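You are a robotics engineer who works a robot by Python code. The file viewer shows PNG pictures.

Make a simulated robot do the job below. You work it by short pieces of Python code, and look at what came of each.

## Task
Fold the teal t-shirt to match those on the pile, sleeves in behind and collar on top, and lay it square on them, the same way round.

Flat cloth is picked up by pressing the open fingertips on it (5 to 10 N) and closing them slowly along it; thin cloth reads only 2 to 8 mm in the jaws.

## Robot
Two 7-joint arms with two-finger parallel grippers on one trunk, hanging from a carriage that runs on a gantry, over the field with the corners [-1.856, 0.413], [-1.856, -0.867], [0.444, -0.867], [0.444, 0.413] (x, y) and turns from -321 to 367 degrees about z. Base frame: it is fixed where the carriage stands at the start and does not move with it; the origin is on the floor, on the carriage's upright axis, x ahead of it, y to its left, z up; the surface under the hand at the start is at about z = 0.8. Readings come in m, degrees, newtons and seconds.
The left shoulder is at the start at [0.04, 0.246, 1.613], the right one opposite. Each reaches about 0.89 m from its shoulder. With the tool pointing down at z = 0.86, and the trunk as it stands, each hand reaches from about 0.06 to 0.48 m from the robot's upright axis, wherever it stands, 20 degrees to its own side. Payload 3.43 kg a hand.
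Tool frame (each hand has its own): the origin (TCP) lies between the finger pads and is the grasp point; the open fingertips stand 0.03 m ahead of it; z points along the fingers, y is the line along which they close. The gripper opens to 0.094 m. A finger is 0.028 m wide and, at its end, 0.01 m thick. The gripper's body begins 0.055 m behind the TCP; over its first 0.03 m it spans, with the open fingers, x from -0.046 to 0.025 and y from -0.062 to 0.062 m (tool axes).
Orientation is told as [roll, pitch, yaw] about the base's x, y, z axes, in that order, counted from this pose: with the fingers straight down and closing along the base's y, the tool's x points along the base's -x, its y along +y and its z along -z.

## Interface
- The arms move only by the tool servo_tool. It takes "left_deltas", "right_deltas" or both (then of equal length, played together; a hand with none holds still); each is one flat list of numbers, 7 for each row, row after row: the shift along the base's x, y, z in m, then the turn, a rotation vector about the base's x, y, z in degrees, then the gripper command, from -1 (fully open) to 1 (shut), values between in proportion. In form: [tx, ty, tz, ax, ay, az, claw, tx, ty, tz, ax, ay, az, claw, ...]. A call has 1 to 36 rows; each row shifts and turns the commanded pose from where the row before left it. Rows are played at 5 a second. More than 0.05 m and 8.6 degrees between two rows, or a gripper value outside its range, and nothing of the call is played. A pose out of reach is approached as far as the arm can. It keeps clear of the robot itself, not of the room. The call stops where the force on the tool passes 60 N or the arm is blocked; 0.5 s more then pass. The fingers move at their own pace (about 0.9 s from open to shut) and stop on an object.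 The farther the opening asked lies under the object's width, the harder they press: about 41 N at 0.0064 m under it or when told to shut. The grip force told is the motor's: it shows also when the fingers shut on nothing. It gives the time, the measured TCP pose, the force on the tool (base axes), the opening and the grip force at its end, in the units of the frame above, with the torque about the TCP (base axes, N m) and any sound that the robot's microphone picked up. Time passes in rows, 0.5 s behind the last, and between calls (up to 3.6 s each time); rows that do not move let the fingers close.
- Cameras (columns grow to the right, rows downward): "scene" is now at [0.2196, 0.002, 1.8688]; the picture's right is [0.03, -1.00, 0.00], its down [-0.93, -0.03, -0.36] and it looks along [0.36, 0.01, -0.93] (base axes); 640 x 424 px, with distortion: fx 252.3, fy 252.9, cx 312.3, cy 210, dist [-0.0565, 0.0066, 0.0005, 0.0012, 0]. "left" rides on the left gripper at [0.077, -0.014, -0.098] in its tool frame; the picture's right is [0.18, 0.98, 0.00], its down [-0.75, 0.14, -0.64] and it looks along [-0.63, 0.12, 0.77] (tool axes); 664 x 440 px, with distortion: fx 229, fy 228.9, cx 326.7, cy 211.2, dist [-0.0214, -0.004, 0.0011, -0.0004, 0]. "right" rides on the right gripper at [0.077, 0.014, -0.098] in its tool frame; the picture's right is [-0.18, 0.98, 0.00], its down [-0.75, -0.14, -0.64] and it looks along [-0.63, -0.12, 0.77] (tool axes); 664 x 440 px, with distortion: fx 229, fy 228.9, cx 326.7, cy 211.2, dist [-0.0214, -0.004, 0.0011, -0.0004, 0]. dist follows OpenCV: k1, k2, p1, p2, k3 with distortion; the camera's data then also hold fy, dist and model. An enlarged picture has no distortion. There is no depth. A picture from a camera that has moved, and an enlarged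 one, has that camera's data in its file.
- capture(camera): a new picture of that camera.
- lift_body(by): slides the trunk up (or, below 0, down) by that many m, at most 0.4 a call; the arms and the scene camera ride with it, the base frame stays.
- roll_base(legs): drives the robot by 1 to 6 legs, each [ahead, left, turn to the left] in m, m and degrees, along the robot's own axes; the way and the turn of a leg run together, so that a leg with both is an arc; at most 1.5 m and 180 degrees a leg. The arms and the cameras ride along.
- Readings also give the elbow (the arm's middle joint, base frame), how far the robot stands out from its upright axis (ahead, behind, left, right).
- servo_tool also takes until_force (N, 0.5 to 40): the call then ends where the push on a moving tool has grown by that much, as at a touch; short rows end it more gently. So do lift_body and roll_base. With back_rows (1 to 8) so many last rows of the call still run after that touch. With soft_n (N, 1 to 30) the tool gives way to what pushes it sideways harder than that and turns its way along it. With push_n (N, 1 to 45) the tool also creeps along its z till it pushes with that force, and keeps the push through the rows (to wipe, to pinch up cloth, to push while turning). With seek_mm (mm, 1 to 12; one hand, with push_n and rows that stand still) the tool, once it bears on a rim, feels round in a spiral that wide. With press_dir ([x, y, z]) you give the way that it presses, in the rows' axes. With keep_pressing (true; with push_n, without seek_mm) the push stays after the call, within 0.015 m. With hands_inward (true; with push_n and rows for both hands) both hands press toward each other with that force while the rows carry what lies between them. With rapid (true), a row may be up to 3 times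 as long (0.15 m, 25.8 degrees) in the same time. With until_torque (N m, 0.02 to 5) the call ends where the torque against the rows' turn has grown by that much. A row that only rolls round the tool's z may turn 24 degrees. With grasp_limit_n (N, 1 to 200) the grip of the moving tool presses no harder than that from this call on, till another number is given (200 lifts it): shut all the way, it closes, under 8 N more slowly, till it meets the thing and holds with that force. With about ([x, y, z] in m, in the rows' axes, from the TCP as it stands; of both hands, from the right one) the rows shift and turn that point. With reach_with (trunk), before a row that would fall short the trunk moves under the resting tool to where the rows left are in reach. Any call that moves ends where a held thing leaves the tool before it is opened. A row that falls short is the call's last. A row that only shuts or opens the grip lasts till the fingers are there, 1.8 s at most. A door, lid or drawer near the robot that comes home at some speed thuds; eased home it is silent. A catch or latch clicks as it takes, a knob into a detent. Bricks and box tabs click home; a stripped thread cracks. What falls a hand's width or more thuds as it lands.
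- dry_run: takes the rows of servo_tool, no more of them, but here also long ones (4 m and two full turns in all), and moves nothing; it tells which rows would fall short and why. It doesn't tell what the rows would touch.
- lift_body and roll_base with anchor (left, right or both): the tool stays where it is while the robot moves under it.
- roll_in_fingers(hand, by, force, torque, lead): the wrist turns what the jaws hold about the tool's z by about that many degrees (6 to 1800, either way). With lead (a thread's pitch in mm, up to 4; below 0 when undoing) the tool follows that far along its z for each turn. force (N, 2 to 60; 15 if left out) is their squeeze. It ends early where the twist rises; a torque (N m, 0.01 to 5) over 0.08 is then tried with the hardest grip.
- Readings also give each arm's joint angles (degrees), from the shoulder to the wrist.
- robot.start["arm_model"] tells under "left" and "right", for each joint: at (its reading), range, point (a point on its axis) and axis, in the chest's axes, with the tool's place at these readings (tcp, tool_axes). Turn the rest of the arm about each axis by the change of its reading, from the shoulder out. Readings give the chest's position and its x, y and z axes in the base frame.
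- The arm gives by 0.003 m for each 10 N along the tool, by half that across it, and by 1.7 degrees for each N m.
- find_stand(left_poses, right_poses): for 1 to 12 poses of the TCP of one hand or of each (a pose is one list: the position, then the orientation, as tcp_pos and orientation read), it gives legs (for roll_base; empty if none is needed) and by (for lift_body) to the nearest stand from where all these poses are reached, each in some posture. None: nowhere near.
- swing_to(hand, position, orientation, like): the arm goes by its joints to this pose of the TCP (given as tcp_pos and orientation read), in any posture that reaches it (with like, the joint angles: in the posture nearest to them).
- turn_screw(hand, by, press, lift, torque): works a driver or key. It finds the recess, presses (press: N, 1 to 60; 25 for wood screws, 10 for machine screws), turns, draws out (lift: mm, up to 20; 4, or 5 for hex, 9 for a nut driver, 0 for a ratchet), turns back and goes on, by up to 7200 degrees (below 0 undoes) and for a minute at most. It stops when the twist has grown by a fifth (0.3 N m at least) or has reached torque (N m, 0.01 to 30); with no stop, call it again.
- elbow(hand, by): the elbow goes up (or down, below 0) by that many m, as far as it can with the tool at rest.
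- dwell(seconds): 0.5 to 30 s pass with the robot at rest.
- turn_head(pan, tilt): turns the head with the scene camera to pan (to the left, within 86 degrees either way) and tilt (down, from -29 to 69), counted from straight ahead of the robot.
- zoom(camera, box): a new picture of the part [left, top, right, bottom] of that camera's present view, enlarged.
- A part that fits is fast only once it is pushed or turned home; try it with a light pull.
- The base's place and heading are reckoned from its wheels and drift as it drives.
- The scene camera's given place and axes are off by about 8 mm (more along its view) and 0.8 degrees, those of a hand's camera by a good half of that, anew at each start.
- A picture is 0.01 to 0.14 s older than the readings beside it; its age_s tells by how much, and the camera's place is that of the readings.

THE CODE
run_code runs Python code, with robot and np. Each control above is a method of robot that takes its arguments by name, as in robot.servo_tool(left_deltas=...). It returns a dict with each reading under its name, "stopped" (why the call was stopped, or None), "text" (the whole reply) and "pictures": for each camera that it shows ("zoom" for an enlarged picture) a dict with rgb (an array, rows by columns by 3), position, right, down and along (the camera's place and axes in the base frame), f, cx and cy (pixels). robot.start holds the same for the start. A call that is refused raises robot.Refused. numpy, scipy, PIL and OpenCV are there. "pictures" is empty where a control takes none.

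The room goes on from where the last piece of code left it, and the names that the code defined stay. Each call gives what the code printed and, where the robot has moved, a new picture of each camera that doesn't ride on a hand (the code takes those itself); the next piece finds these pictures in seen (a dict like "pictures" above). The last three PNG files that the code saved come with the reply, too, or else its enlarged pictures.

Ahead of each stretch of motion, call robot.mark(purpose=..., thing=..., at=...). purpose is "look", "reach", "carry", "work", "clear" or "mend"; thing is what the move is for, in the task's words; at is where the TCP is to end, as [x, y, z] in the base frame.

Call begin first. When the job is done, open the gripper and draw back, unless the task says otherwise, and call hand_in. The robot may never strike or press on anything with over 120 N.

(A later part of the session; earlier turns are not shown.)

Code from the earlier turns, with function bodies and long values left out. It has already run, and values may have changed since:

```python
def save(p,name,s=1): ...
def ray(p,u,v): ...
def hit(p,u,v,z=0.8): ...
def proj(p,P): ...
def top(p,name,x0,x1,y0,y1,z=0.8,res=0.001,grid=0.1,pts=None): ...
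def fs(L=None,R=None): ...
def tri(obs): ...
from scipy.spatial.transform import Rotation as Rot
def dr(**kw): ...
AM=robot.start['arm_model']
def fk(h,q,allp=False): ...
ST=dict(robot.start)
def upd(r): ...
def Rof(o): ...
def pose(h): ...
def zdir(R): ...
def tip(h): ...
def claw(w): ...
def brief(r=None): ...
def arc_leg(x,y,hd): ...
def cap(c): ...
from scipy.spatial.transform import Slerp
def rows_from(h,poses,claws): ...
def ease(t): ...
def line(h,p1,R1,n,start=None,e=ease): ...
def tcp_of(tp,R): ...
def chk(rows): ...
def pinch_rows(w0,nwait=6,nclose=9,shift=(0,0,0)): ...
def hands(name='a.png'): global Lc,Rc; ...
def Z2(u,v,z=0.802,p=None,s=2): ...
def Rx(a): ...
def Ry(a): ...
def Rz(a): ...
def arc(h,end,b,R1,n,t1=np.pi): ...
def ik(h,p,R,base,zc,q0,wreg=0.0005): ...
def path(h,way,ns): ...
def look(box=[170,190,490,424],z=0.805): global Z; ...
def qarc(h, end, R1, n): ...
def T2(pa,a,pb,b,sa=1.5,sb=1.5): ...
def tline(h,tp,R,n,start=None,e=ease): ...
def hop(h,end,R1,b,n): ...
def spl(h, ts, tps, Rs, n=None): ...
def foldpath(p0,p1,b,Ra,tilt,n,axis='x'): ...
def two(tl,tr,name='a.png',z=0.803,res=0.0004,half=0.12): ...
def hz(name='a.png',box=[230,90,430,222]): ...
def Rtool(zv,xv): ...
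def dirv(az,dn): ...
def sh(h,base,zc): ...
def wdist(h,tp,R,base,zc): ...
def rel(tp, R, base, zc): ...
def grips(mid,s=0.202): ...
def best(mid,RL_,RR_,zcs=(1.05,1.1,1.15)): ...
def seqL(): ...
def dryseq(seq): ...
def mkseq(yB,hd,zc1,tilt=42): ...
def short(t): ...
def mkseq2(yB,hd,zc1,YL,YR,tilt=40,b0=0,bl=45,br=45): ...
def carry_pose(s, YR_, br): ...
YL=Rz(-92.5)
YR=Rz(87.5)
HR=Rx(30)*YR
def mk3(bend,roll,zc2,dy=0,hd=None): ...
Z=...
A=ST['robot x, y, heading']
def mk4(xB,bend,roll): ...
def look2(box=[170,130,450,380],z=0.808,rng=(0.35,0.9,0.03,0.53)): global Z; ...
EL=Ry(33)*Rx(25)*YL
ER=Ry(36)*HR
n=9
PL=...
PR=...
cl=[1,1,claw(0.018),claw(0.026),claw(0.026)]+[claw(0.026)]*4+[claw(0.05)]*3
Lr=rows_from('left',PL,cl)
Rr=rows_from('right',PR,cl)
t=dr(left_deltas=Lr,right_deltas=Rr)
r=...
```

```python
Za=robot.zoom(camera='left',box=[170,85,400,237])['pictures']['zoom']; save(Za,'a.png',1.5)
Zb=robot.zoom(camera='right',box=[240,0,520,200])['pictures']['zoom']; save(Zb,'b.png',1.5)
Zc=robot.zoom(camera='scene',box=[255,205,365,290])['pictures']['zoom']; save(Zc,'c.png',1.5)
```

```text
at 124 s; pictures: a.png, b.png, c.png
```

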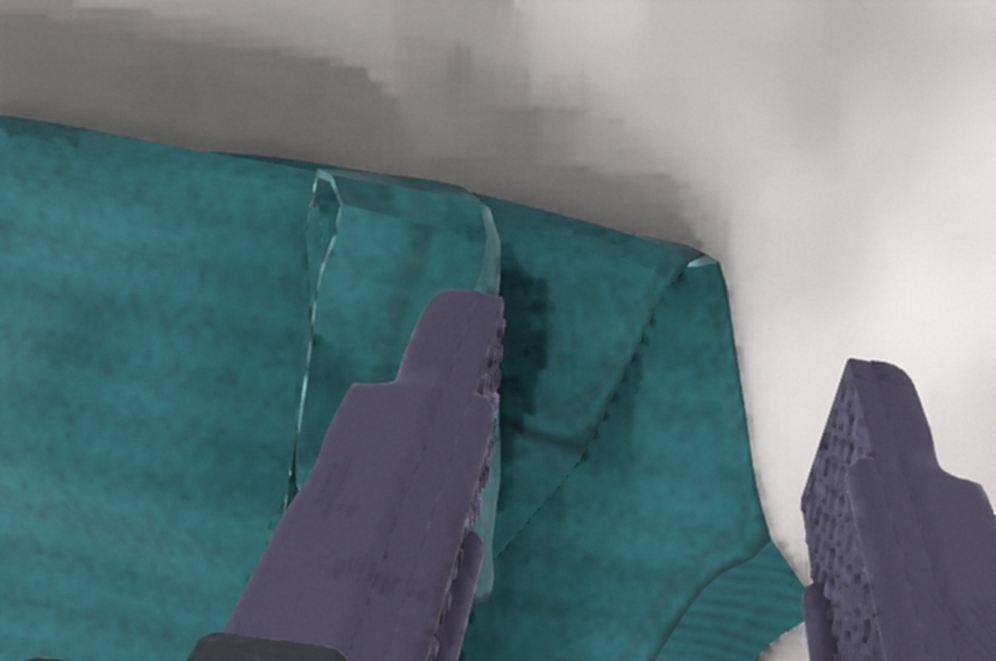

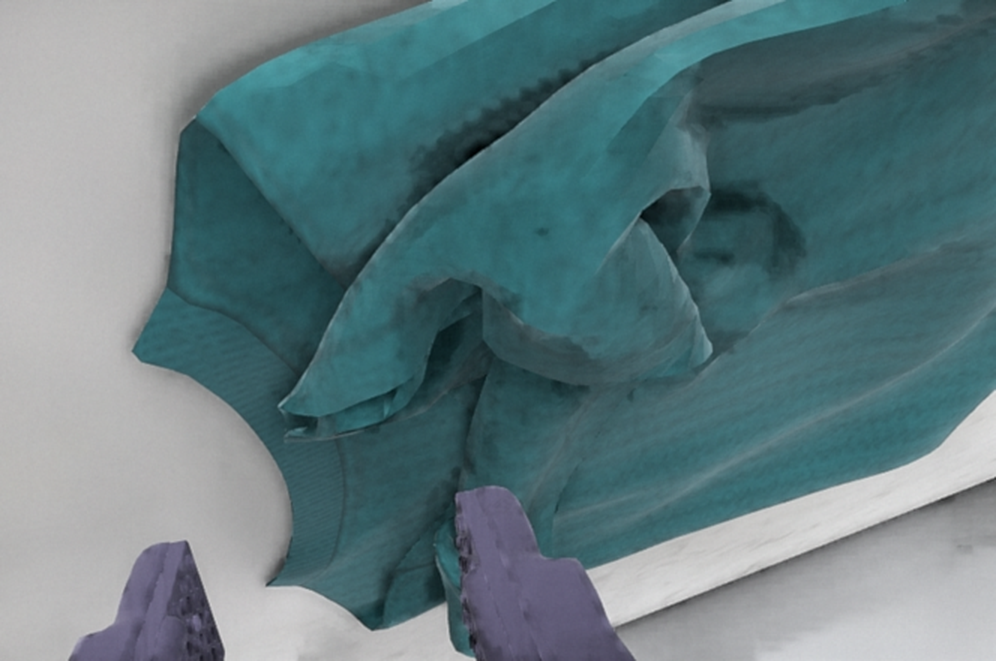

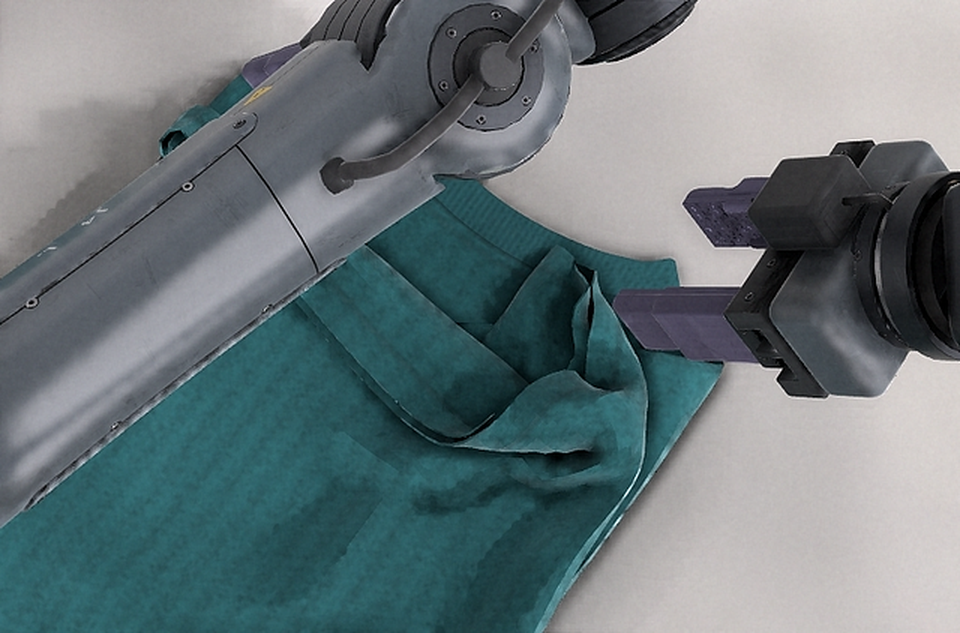

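```python
print('far nose',hit(Lc,52,101,0.815).round(3),'near nose',hit(Lc,45,328,0.812).round(3),'scene near nose',hit(Z,552/2,681/2,0.81).round(3))
# pile from this stand
Zp3=robot.zoom(camera='scene',box=[320,70,450,175])['pictures']['zoom']; top(Zp3,'c.png',1.1,1.6,0.0,0.55,z=0.858,res=0.0006,grid=0.05); save(Zp3,'a.png',2)
def need(Y): return 1.368-0.0095-(Y-0.10)*0.136
def toolsat(h,base,zc,tp,dn=None,roll=0):
    d=np.array(tp)-sh(h,base,zc); az=np.degrees(np.arctan2(d[1],d[0])); d0=-np.degrees(np.arcsin(d[2]/np.linalg.norm(d)))
    dn=d0 if dn is None else dn
    return Rtool(dirv(az,dn),np.array([0,-np.sin(np.radians(roll)),np.cos(np.radians(roll))])*(1 if h=='left' else -1))
for zc in (1.04,1.08):
  for Y,z,dl,drr in [(0.44,1.2,8,-5),(0.33,1.11,12,0),(0.24,1.03,15,5),(0.17,0.96,20,10),(0.115,0.905,22,12)]:
    gl,gr=grips([need(Y),Y,z],0.193); s=''
    for hd in (-22,-25,-28):
        ok=[]
        for yc in np.arange(0.0,0.42,0.01):
            b=[0.444,yc,hd]; ok.append((max(wdist('left',gl,toolsat('left',b,zc,gl,dl),b,zc),wdist('right',gr,toolsat('right',b,zc,gr,drr),b,zc)),yc))
        g=[y for d,y in ok if d<0.697]; s+=f' hd{hd}: min {min(ok)[0]:.3f}@{min(ok)[1]:.2f} win {(round(min(g),2),round(max(g),2)) if g else None};'
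    print(zc,Y,s.replace('np.float64',''))
```

```text
far nose [0.472 0.411 0.815] near nose [0.447 0.131 0.812] scene near nose [0.466 0.154 0.81 ]
1.04 0.44  hd-22: min 0.664@0.41 win ((0.32), (0.41)); hd-25: min 0.674@0.41 win ((0.34), (0.41)); hd-28: min 0.685@0.41 win ((0.37), (0.41));
1.04 0.33  hd-22: min 0.663@0.31 win ((0.21), (0.41)); hd-25: min 0.663@0.36 win ((0.24), (0.41)); hd-28: min 0.665@0.41 win ((0.27), (0.41));
1.04 0.24  hd-22: min 0.672@0.22 win ((0.15), (0.32)); hd-25: min 0.670@0.27 win ((0.18), (0.36)); hd-28: min 0.672@0.32 win ((0.21), (0.39));
1.04 0.17  hd-22: min 0.684@0.15 win ((0.11), (0.2)); hd-25: min 0.683@0.20 win ((0.15), (0.25)); hd-28: min 0.686@0.25 win ((0.19), (0.29));
1.04 0.115  hd-22: min 0.696@0.10 win ((0.1), (0.1)); hd-25: min 0.696@0.15 win ((0.15), (0.15)); hd-28: min 0.698@0.20 win None;
1.08 0.44  hd-22: min 0.656@0.41 win ((0.3), (0.41)); hd-25: min 0.667@0.41 win ((0.33), (0.41)); hd-28: min 0.678@0.41 win ((0.35), (0.41));
1.08 0.33  hd-22: min 0.660@0.31 win ((0.2), (0.41)); hd-25: min 0.658@0.36 win ((0.23), (0.41)); hd-28: min 0.660@0.41 win ((0.26), (0.41));
1.08 0.24  hd-22: min 0.670@0.23 win ((0.15), (0.33)); hd-25: min 0.670@0.28 win ((0.18), (0.36)); hd-28: min 0.672@0.33 win ((0.22), (0.4));
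1.08 0.17  hd-22: min 0.687@0.16 win ((0.12), (0.2)); hd-25: min 0.686@0.21 win ((0.16), (0.24)); hd-28: min 0.688@0.26 win ((0.21), (0.28));
1.08 0.115  hd-22: min 0.702@0.11 win None; hd-25: min 0.702@0.15 win None; hd-28: min 0.704@0.21 win None;
at 124 s; pictures: c.png, a.png
```

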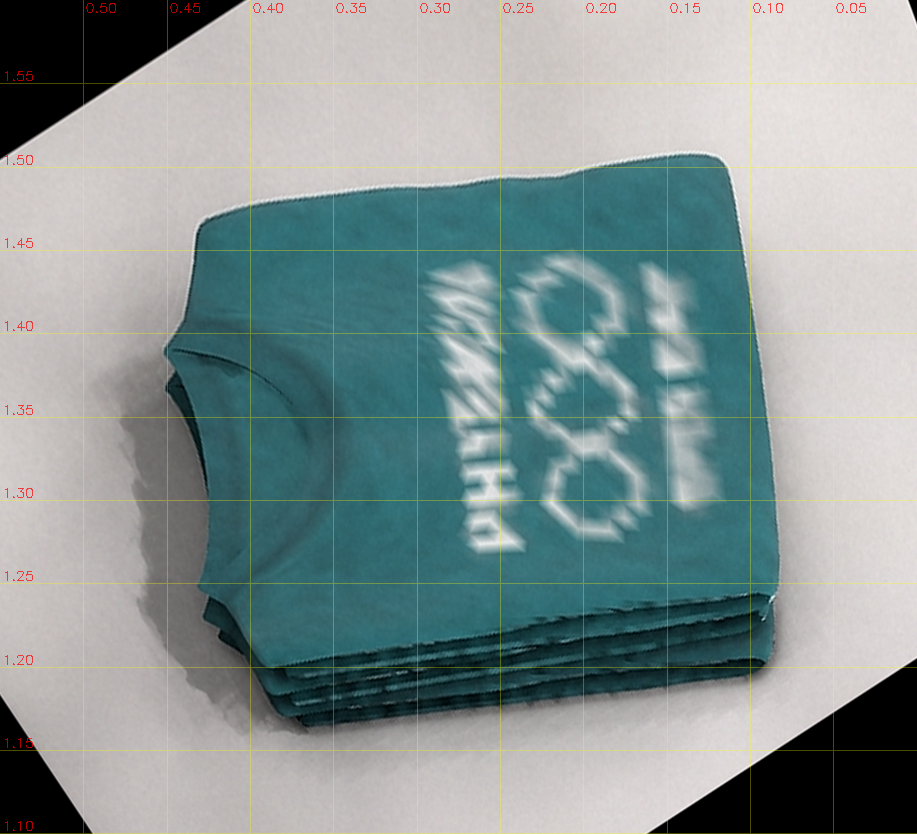

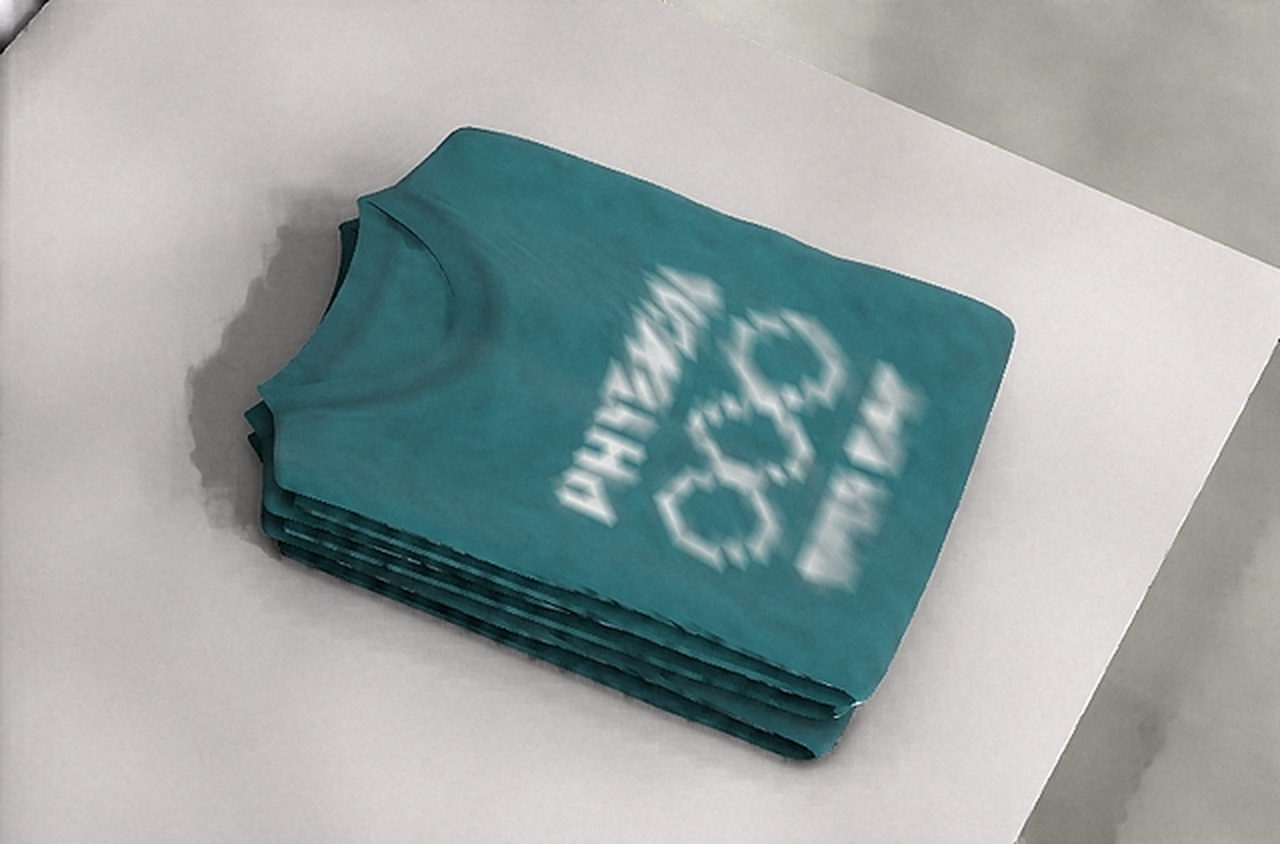

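```python
B=ST['robot x, y, heading']
YL=Rz(-92); YR=Rz(88)
PLk=Ry(-10)*Rx(45)*YL; PRk=Ry(-10)*Rx(42)*YR
def layposes(Y,z,dl,drr,b,zc,roll=0,dx=0,s=0.186):
    gl,gr=grips([need(Y)+dx,Y,z],s)
    return ((gl,toolsat('left',b,zc,gl,dl,roll)),(gr,toolsat('right',b,zc,gr,drr,roll)),b,zc)
C=[0.444,0.31,-22]; D=[0.444,0.16,-22]; E=[0.444,0.11,-22]
def mk5(B0):
    seq=[(([0.495,0.367,0.88],PLk),([0.488,0.181,0.88],PRk),B0,1.413),
     (([0.495,0.367,0.815],PLk),([0.488,0.181,0.815],PRk),B0,1.413),
     (([0.515,0.367,0.815],PLk),([0.508,0.181,0.815],PRk),B0,1.413),
     (([0.60,0.362,1.0],Rx(48)*YL),([0.593,0.176,1.0],Rx(48)*YR),B0,1.413),
     (([0.78,0.352,1.18],Rx(55)*YL),([0.773,0.166,1.18],Rx(60)*YR),B0,1.413)]
    return seq
print(short(dryseq(mk5(B))))
print(short(dryseq(mk5([0.33,-0.04,B[2]]))))
```

```text
left hand would fall short: row 1, 2, 4, 5 (row 1: the arm would meet the robot's body; short by 0.043 m and 4.0 degrees; no clear posture reaches the last pose from here; it does with the tool turned by [-1.0, -9.0, -12.0] degrees about the base axes
left hand would fall short: row 4, 5 (row 4: joint 6 at its end (1 is at the shoulder); short by 0.028 m and 2.0 degrees; the last pose is in reach with the trunk moved by 0.15 m
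at 124 s; pictures: scene
```

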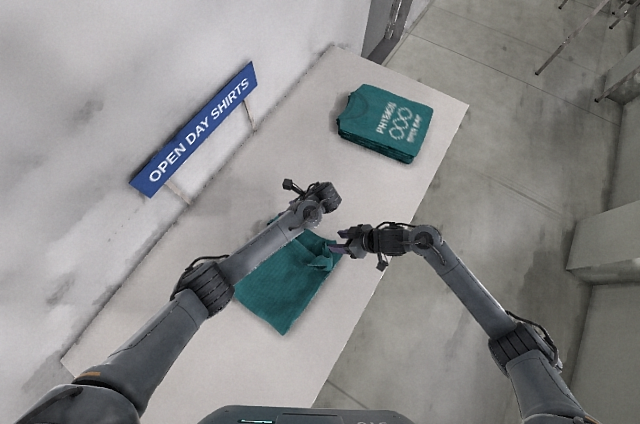

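```python
def fromrel(b,ahead,left,z,edge,s,oL,oR,zc):
    Rb=Rz(b[2]); mid=Rb.apply([ahead,left,0])+[b[0],b[1],z]; e=dirv(edge+b[2],0)
    return ((mid+e*s/2,Rtool(dirv(oL[0]+b[2],oL[1]),[0,0,1])),(mid-e*s/2,Rtool(dirv(oR[0]+b[2],oR[1]),[0,0,-1])),b,zc)
for B0 in ([0.33,-0.04,B[2]],[0.30,-0.03,B[2]]):
    seq=mk5(B0)[:3]
    seq+=[fromrel(B0,0.42,0.14,0.97,55,0.186,(46,40),(55,40),1.413),
          fromrel(B0,0.55,0.13,1.13,50,0.186,(36,32),(52,28),1.413),
          fromrel(B0,0.68,0.16,1.25,42,0.186,(24,22),(48,15),1.413),
          fromrel(C,0.68,0.16,1.25,42,0.186,(24,22),(48,15),1.08),
          layposes(0.45,1.22,8,-5,C,1.08),layposes(0.34,1.11,12,0,C,1.08),layposes(0.25,1.03,15,5,C,1.08),
          layposes(0.25,1.03,15,5,D,1.08),layposes(0.17,0.955,18,8,D,1.08,10),layposes(0.155,0.905,22,12,D,1.04,20)]
    print(B0,short(dryseq(seq)))
```

```text
[0.33, -0.04, 31.2] left hand would fall short: row 9, 12 (row 9: the arm would meet the other arm; short by 0.133 m and 7.0 degrees; another posture of the arm reaches the last pose / right hand would fall short: row 8, 9, 11, 12 (row 8: the arm would meet the other arm; short by 0.165 m and 11.0 degrees; another posture of the arm reaches the last pose
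[0.3, -0.03, 31.2] left hand would fall short: row 9, 12 (row 9: the arm would meet the other arm; short by 0.133 m and 7.0 degrees; another posture of the arm reaches the last pose / right hand would fall short: row 8, 9, 11, 12 (row 8: the arm would meet the other arm; short by 0.165 m and 11.0 degrees; another posture of the arm reaches the last pose
at 124 s; pictures: scene
```

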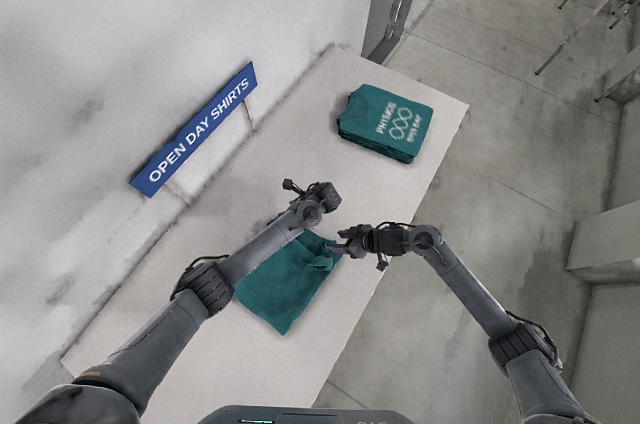

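```python
def lay2(Y,z,oL,drr,b,zc,roll=0,dx=0,s=0.186):
    gl,gr=grips([need(Y)+dx,Y,z],s); rr=np.radians(roll)
    return ((gl,Rtool(dirv(*oL),[0,-np.sin(rr),np.cos(rr)])),(gr,toolsat('right',b,zc,gr,drr,roll)),b,zc)
def interp(a,b,n):
    out=[]
    for i in range(1,n+1):
        t=i/n; o=[]
        for k in(0,1):
            o.append((np.array(a[k][0])*(1-t)+np.array(b[k][0])*t,Slerp([0,1],Rot.concatenate([a[k][1],b[k][1]]))(t)))
        out.append((o[0],o[1],list(np.array(a[2])*(1-t)+np.array(b[2])*t),a[3]*(1-t)+b[3]*t))
    return out
B0=[0.33,-0.04,B[2]]
for oL in[(-15,24),(-18,28),(-12,32)]:
    seq=mk5(B0)[:3]
    a=fromrel(C,0.68,0.16,1.25,42,0.186,(22,28),(48,15),1.08)
    seq+=[fromrel(B0,0.42,0.14,0.97,55,0.186,(46,40),(55,40),1.413),
          fromrel(B0,0.55,0.13,1.13,50,0.186,(36,34),(52,28),1.413),
          fromrel(B0,0.68,0.16,1.25,42,0.186,(22,28),(48,15),1.413),a]
    k=[a,lay2(0.45,1.22,oL,-5,C,1.08),lay2(0.34,1.11,oL,0,C,1.08),lay2(0.25,1.03,(-17,22),5,C,1.08),lay2(0.25,1.03,(-15,22),5,D,1.08),lay2(0.155,0.905,(-14,24),12,D,1.04,20)]
    for i,n_ in zip(range(5),(8,4,3,4,4)): seq+=interp(k[i],k[i+1],n_)
    print(oL,len(seq),short(dryseq(seq)))
```

```text
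(-15, 24) 30 right hand would fall short: row 15, 16, 26, 27 (row 15: joint 2 at its end (1 is at the shoulder); short by 0.028 m and 2.0 degrees; another posture of the arm reaches the last pose
(-18, 28) 30 right hand would fall short: row 15, 16, 26, 27 (row 15: joint 2 at its end (1 is at the shoulder); short by 0.028 m and 2.0 degrees; another posture of the arm reaches the last pose
(-12, 32) 30 right hand would fall short: row 15, 16, 26, 27 (row 15: joint 2 at its end (1 is at the shoulder); short by 0.028 m and 2.0 degrees; another posture of the arm reaches the last pose
at 124 s; pictures: scene
```

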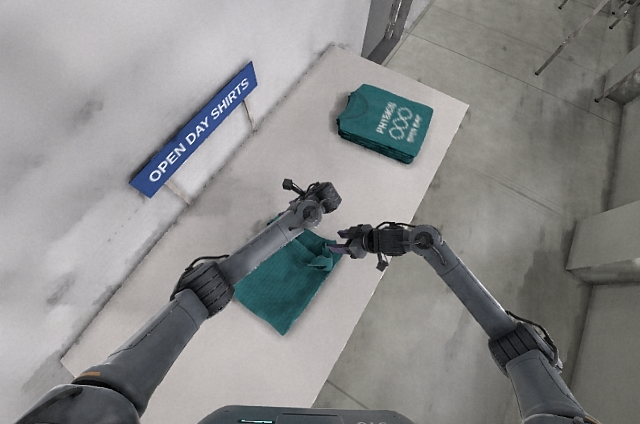

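```python
from scipy.optimize import minimize
_AX={h:[np.array(a)/np.linalg.norm(a) for a in AM[h]['axis']] for h in AM}; _PT={h:np.array(AM[h]['point']) for h in AM}
_K={h:[np.array([[0,-a[2],a[1]],[a[2],0,-a[0]],[-a[1],a[0],0]]) for a in _AX[h]] for h in AM}
def fk(h,q,allp=False):
    m=AM[h]; R=np.eye(3); t=np.zeros(3); P=[]
    for i in range(7):
        p=_PT[h][i]; P.append(R@p+t); th=np.radians(q[i]-m['at'][i]); K=_K[h][i]
        Ri=np.eye(3)+np.sin(th)*K+(1-np.cos(th))*K@K; t=t+R@(p-Ri@p); R=R@Ri
    pos=R@np.array(m['tcp'])+t; Rt=R@np.array(m['tool_axes']).T
    return (pos,Rt,np.array(P)) if allp else (pos,Rt)
def maxx(h,Y,z,b,zc,dn,azr):
    # farthest fingertip x at that Y and z; dn and azr are (lo,hi)
    Rb=Rz(b[2]).as_matrix(); c=np.array([b[0],b[1],zc]); rg=np.array(AM[h]['range'])
    def F(x):
        p,R=fk(h,np.r_[x*57.3,0]); zt=Rb@R[:,2]; return Rb@p+c+0.03*zt,np.degrees(np.arctan2(zt[1],zt[0])),-np.degrees(np.arcsin(zt[2]))
    def eq(x): p=F(x)[0]; return [p[1]-Y,p[2]-z]
    def iq(x): p,a,d=F(x); return np.array([a-azr[0],azr[1]-a,d-dn[0],dn[1]-d])/100
    bd=[((rg[i,0]+2)/57.3,(rg[i,1]-2)/57.3) for i in range(6)]; bd[3]=(12/57.3,2.4)
    s=minimize(lambda x:-F(x)[0][0],np.array([80,-10 if h=='right' else 10,-85,30,0,0])/57.3,bounds=bd,constraints=[{'type':'eq','fun':eq},{'type':'ineq','fun':iq}],method='SLSQP',options={'maxiter':60})
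    return F(s.x),s.x*57.3
for Y,z,zc in [(0.115,0.905,1.04),(0.25,1.03,1.08),(0.45,1.22,1.15)]:
    gl,gr=grips([need(Y),Y,z],0.186); print('Y',Y,'need',gl[0].round(3),gr[0].round(3))
    for hd in(-16,-19,-22,-25):
        s=''
        for dy in(-0.12,-0.06,0,0.05,0.1,0.15):
            b=[0.444,Y+dy,hd]
            if b[1]>0.42: continue
            l=maxx('left',gl[1],z,b,zc,(22,40),(-30,-8))[0][0][0]-gl[0]; r_=maxx('right',gr[1],z,b,zc,(-10,20),(0,35))[0][0][0]-gr[0]
            s+=f' yc{b[1]:.2f}:{l*100:+.1f}/{r_*100:+.1f}'
        print('  hd',hd,s)
```

```text
Y 0.115 need 1.449 1.264
  hd -16  yc-0.00:+0.1/-2.3 yc0.06:-1.1/+0.8 yc0.12:-2.3/+3.1 yc0.17:-3.7/+4.4 yc0.22:-5.4/+5.3 yc0.27:-7.4/+5.9
  hd -19  yc-0.00:+1.3/-4.2 yc0.06:+0.2/-0.9 yc0.12:-1.0/+1.6 yc0.17:-2.4/+3.0 yc0.22:-4.0/+4.0 yc0.27:-6.0/+4.6
  hd -22  yc-0.00:+2.5/-6.3 yc0.06:+1.4/-2.7 yc0.12:+0.3/-0.1 yc0.17:-1.0/+1.5 yc0.22:-2.6/+2.7 yc0.27:-4.6/+3.4
  hd -25  yc-0.00:+3.6/-8.4 yc0.06:+2.6/-4.7 yc0.12:+1.5/-1.8 yc0.17:+0.3/-0.0 yc0.22:-1.3/+1.2 yc0.27:-3.2/+2.1
Y 0.25 need 1.43 1.246
  hd -16  yc0.13:+1.9/+0.5 yc0.19:+0.5/+3.5 yc0.25:-0.8/+5.8 yc0.30:-2.1/+7.1 yc0.35:-3.2/+8.0 yc0.40:-5.2/+8.6
  hd -19  yc0.13:+3.1/-1.5 yc0.19:+1.8/+1.8 yc0.25:+0.5/+4.3 yc0.30:-0.8/+5.7 yc0.35:-1.8/+6.7 yc0.40:-3.8/+7.3
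  hd -22  yc0.13:+4.3/-3.6 yc0.19:+3.0/-0.0 yc0.25:+1.8/+2.6 yc0.30:+0.5/+4.2 yc0.35:-1.1/+5.4 yc0.40:-2.4/+6.1
  hd -25  yc0.13:+5.5/-5.8 yc0.19:+4.2/-2.0 yc0.25:+3.9/+0.9 yc0.30:+1.8/+2.6 yc0.35:+0.3/+3.9 yc0.40:-1.6/+4.7
Y 0.45 need 1.403 1.219
  hd -16  yc0.33:+2.7/+3.1 yc0.39:+0.8/+6.1
  hd -19  yc0.33:+3.9/+1.1 yc0.39:+3.7/+4.4
  hd -22  yc0.33:+5.1/-1.0 yc0.39:+4.9/+2.5
  hd -25  yc0.33:+5.2/-3.2 yc0.39:+4.5/+0.6
at 124 s; pictures: none, as the robot has not moved
```

```python
B=ST['robot x, y, heading']; off=np.array([B[0]-0.33,B[1]+0.04,0])
c48=claw(0.048)
PL=spl('left',[3,10],[[0.76,0.365,0.897],np.array([0.492,0.367,0.875])+off],[Ry(6)*Rx(36)*YL,PLk])
PR=spl('right',[3,10],[[0.76,0.175,0.897],np.array([0.486,0.181,0.875])+off],[Ry(6)*Rx(39)*YR,PRk])
Lr=rows_from('left',PL,[c48]*10); Rr=rows_from('right',PR,[c48]*10)
t=dr(left_deltas=Lr,right_deltas=Rr);print(chk(Lr),chk(Rr),t)
if 'every row' in t:
    robot.mark(purpose='reach',thing='folded teal t-shirt: the crease',at=[0.483,0.16,0.835])
    r=upd(robot.servo_tool(left_deltas=Lr,right_deltas=Rr)); print(r['stopped'])
    r=upd(robot.roll_base(legs=[arc_leg(0.33,-0.04,B[2])])); brief(r); look2(box=[190,110,450,350])
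```

```text
(10, np.float64(0.0413), np.float64(2.62)) (10, np.float64(0.0428), np.float64(2.33)) every row is in reach
None
stopped: None
left tcp [0.489, 0.3472, 0.8965] tip [0.4927 0.3685 0.8757] ori [12.2, 44.9, -82.8] F [0.2, 0.9, 0.6] w 0.0473 g 0.0 q [39.9, 43.4, -105.8, 110.8, 10.3, -99.9, -37.2] elb [0.268, 0.459, 1.203]
right tcp [0.4836, 0.1614, 0.8967] tip [0.4876 0.1816 0.8749] ori [-11.9, -41.9, 96.4] F [-0.9, -1.1, -0.1] w 0.047 g 0.0 q [-4.3, 20.6, -73.9, 107.7, 24.4, -44.5, -9.1] elb [0.524, -0.314, 1.086]
base [0.3277, -0.0355, 31.3] chest [0.3292, -0.0376, 1.4133] t 128.4 out [0.38, 0.09, 0.53, 0.4]
at 128 s; pictures: scene, a.png, b.png, c.png
```

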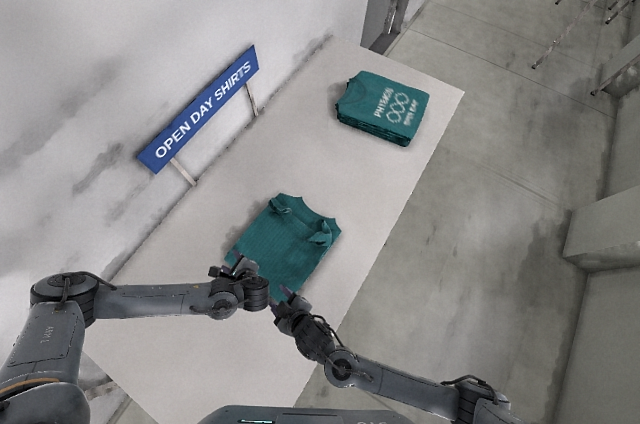

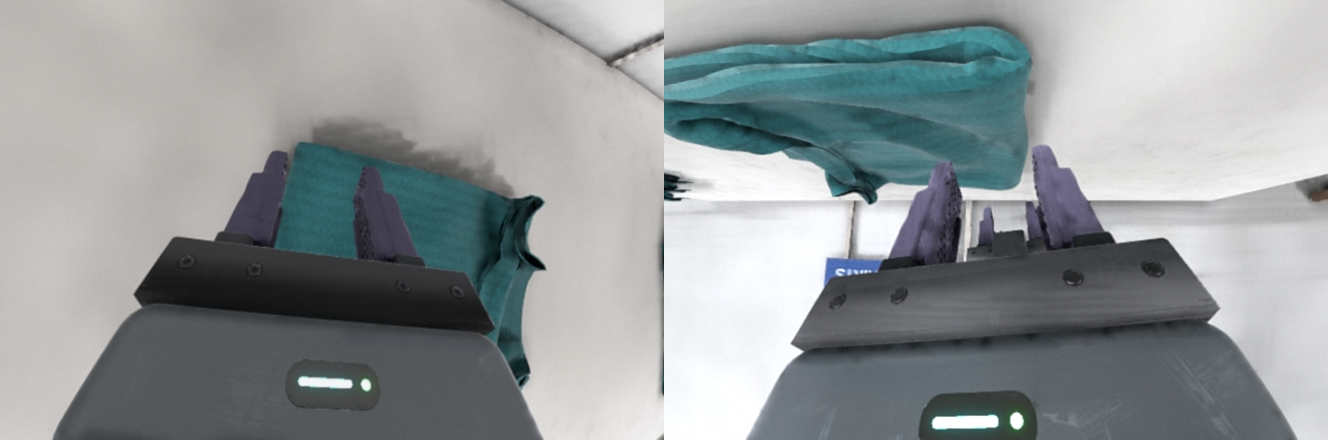

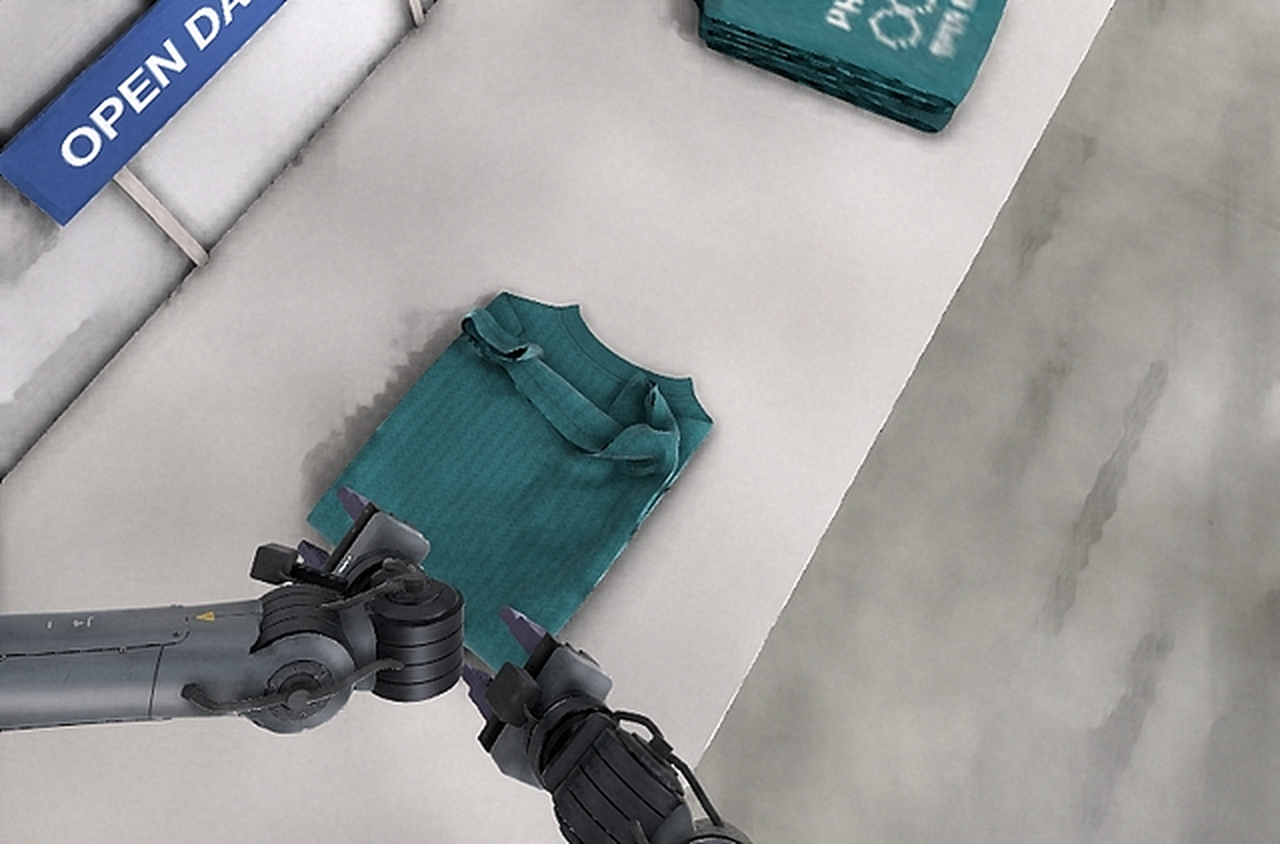

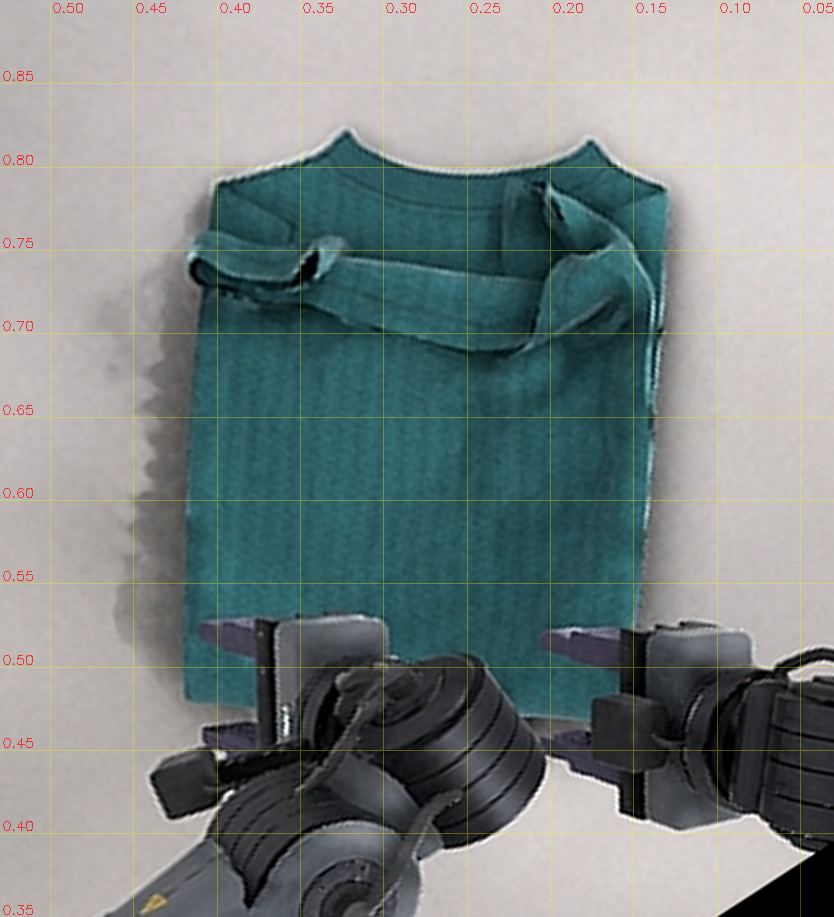

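```python
for uv in[(297,143),(291,180),(284,220),(278,245)]: print('L',uv,hit(Lc,*uv,0.812).round(3))
for uv in[(367,58),(366,70),(362,100),(363,140),(358,183)]: print('R',uv,hit(Rc,*uv,0.808).round(3),hit(Rc,*uv,0.814).round(3))
print(T2(Rc,(366,60),Z,(500,672),1,2))
Zb=robot.zoom(camera='right',box=[230,10,410,130])['pictures']['zoom']; save(Zb,'b.png',1.5)
```

```text
L (297, 143) [0.478 0.412 0.812]
L (291, 180) [0.477 0.377 0.812]
L (284, 220) [0.475 0.34  0.812]
L (278, 245) [0.473 0.318 0.812]
R (367, 58) [0.461 0.161 0.808] [0.461 0.154 0.814]
R (366, 70) [0.462 0.171 0.808] [0.462 0.163 0.814]
R (362, 100) [0.465 0.203 0.808] [0.465 0.193 0.814]
R (363, 140) [0.465 0.275 0.808] [0.464 0.261 0.814]
R (358, 183) [0.475 0.464 0.808] [0.475 0.44  0.814]
(array([0.4655, 0.1746, 0.7974]), [array([-5.6,  0. ]), array([-1.2,  1.6])])
at 128 s; pictures: b.png
```

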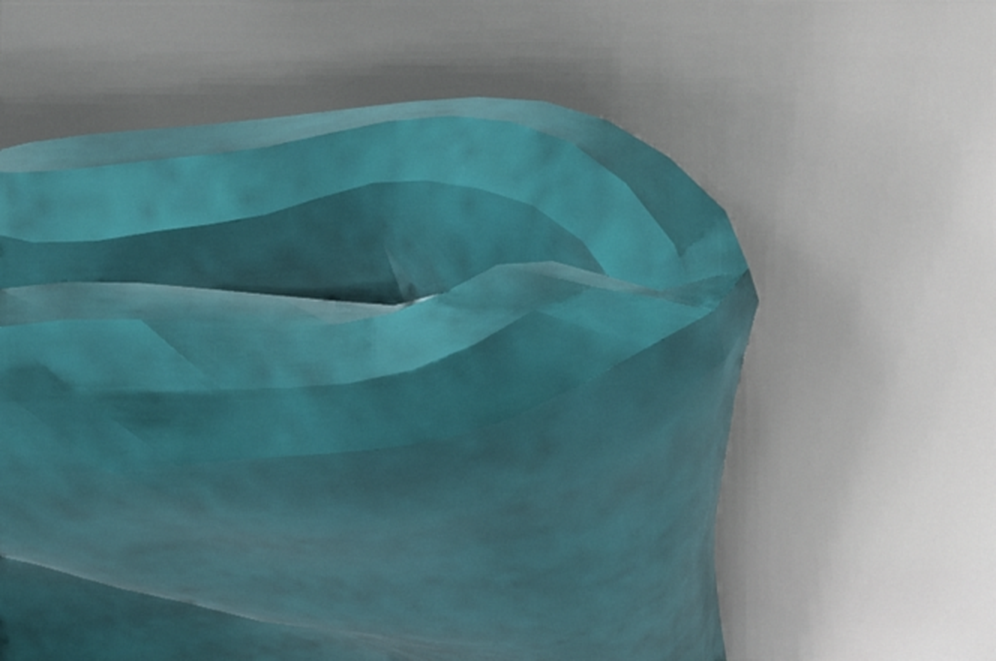

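```python
c52=claw(0.052); n=4
Lr=rows_from('left',tline('left',[0.494,0.368,0.823],PLk,n),[c52]*n); Rr=rows_from('right',tline('right',[0.482,0.182,0.823],PRk,n),[c52]*n)
t=dr(left_deltas=Lr,right_deltas=Rr);print(chk(Lr),chk(Rr),t)
if 'every row' in t:
    r=upd(robot.servo_tool(left_deltas=Lr,right_deltas=Rr)); brief(r)
    if r['stopped'] is None:
        robot.mark(purpose='work',thing='folded teal t-shirt: pinch the crease',at=[0.497,0.162,0.838])
        pr=pinch_rows(0.052,6,10,(0.019,-0.001,0))
        r=upd(robot.servo_tool(left_deltas=pr,right_deltas=pr,push_n=7,press_dir=[0,0,-1])); brief(r)
    _=hz()
    Z=robot.zoom(camera='scene',box=[190,150,400,340])['pictures']['zoom']; save(Z,'b.png',2)
```

```text
(4, np.float64(0.0159), np.float64(0.1)) (4, np.float64(0.0157), np.float64(0.1)) every row is in reach
stopped: None
left tcp [0.4899, 0.3468, 0.8438] tip [0.4936 0.3681 0.823 ] ori [12.2, 44.9, -82.8] F [-0.3, 0.1, 0.5] w 0.0524 g 0.1 q [37.4, 38.8, -107.1, 100.5, 10.2, -94.3, -34.3] elb [0.279, 0.44, 1.183]
right tcp [0.4775, 0.1615, 0.8447] tip [0.4813 0.1816 0.8227] ori [-11.4, -41.7, 96.1] F [-1.9, -2.2, -0.1] w 0.0518 g 0.4 q [-4.6, 18.4, -73.3, 97.9, 21.3, -37.2, -5.5] elb [0.516, -0.304, 1.083]
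base [0.3274, -0.0356, 31.3] chest [0.3286, -0.0378, 1.4133] t 129.8 out [0.39, 0.09, 0.51, 0.39]
stopped: None
left tcp [0.5085, 0.3451, 0.8377] tip [0.512  0.3663 0.8168] ori [11.6, 44.6, -83.1] F [-1.6, -0.3, 6.5] w 0.0085 g 24.3 q [35.4, 36.7, -102.8, 97.2, 9.2, -93.4, -36.6] elb [0.283, 0.43, 1.173]
right tcp [0.4947, 0.1626, 0.8375] tip [0.4985 0.1829 0.8158] ori [-11.5, -42.4, 96.1] F [-4.3, 0.5, 7.3] w 0.0072 g 26.3 q [-3.8, 19.2, -71.4, 96.6, 18.0, -35.3, -3.3] elb [0.523, -0.306, 1.084]
base [0.3274, -0.0356, 31.3] chest [0.3285, -0.0375, 1.4132] t 133.9 out [0.38, 0.09, 0.5, 0.4]
at 138 s; pictures: scene, a.png, b.png
```

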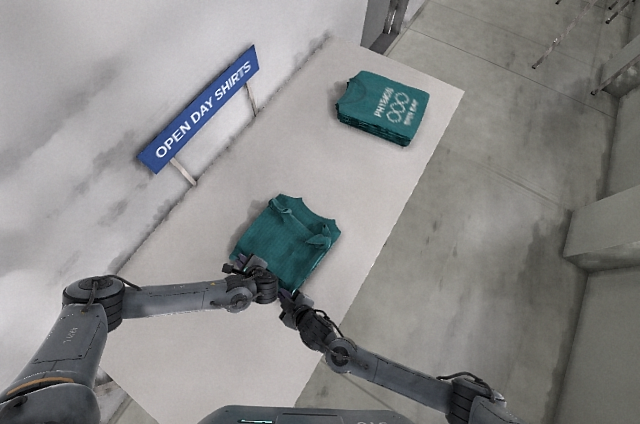

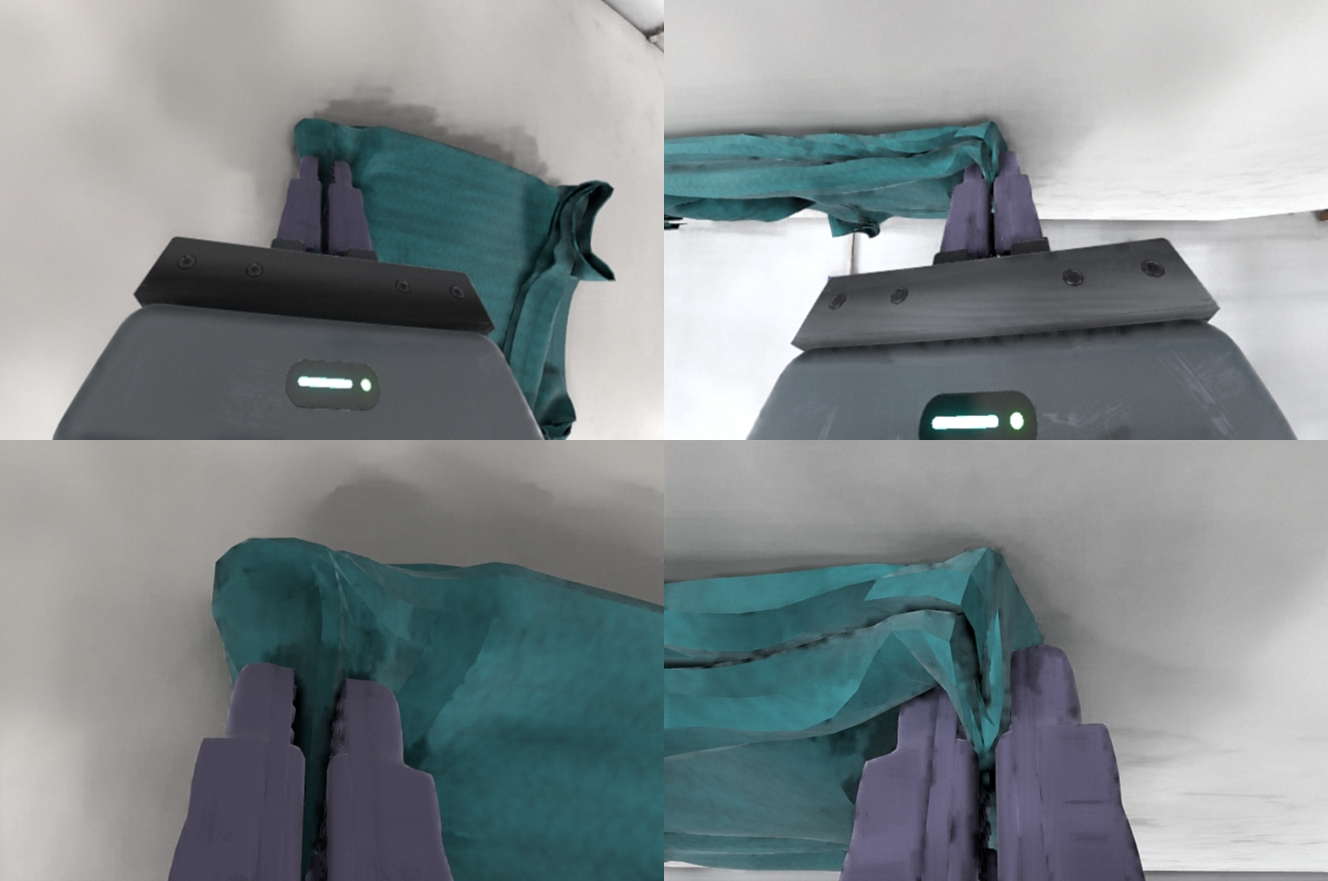

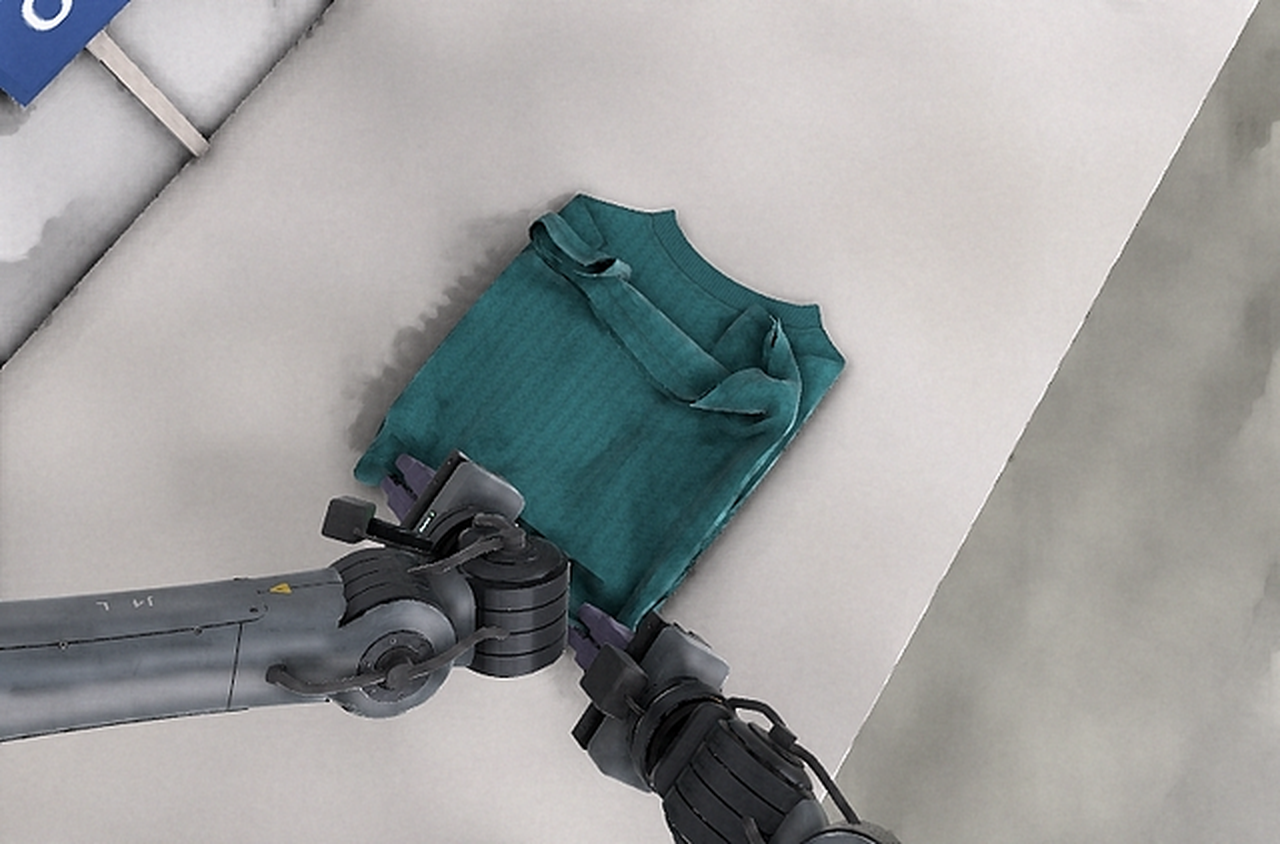

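```python
B0=ST['robot x, y, heading']; sep=np.linalg.norm(tip('left')-tip('right')); print(sep)
def way(b,zc,items,s):
    W=[fromrel(b,*it[:4],s,it[4],it[5],zc) for it in items]
    return [w[0][0] for w in W],[w[0][1] for w in W],[w[1][0] for w in W],[w[1][1] for w in W]
a,b_,c_,d=way(B0,1.413,[(0.335,0.162,0.875,55,(50,44),(51,46)),(0.42,0.11,0.99,55,(46,40),(54,40)),(0.54,0.05,1.15,52,(36,35),(52,30)),(0.67,0.09,1.245,44,(23,28),(48,16))],sep)
ts=[3,9,17,23]
PL=spl('left',ts,a,b_); PR=spl('right',ts,c_,d)
Lr=rows_from('left',PL,[1]*23); Rr=rows_from('right',PR,[1]*23)
t=dr(left_deltas=Lr,right_deltas=Rr);print(chk(Lr),chk(Rr),t, np.round(a,3))
if 'every row' in t:
    robot.mark(purpose='carry',thing='folded teal t-shirt',at=[1.26,0.10,0.91])
    r=upd(robot.servo_tool(left_deltas=Lr,right_deltas=Rr)); brief(r)
    hands()
    Z=robot.zoom(camera='scene',box=[160,60,440,300])['pictures']['zoom']; save(Z,'b.png',2)
```

```text
0.18385996745969002
(23, np.float64(0.0316), np.float64(3.68)) (23, np.float64(0.0295), np.float64(3.46)) every row is in reach [[0.535 0.369 0.875]
 [0.635 0.368 0.99 ]
 [0.774 0.379 1.15 ]
 [0.876 0.478 1.245]]
stopped: None
left tcp [0.861, 0.4566, 1.2577] tip [0.8767 0.478  1.2437] ori [0.3, 62.2, -125.8] F [-1.4, -1.5, -0.3] w 0.0079 g 23.0 q [59.9, 22.3, -55.9, 88.1, -14.3, -85.9, -98.4] elb [0.429, 0.432, 1.265]
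right tcp [0.8259, 0.2707, 1.2495] tip [0.8312 0.2989 1.2408] ori [-0.3, -73.1, 79.7] F [-3.5, -1.4, -2.6] w 0.0068 g 24.9 q [34.4, 21.2, -30.0, 108.0, -43.0, -31.2, 54.3] elb [0.721, -0.215, 1.163]
base [0.3274, -0.0356, 31.3] chest [0.3287, -0.0377, 1.4125] t 143.0 out [0.75, 0.09, 0.43, 0.43]
at 145 s; pictures: scene, a.png, b.png
```

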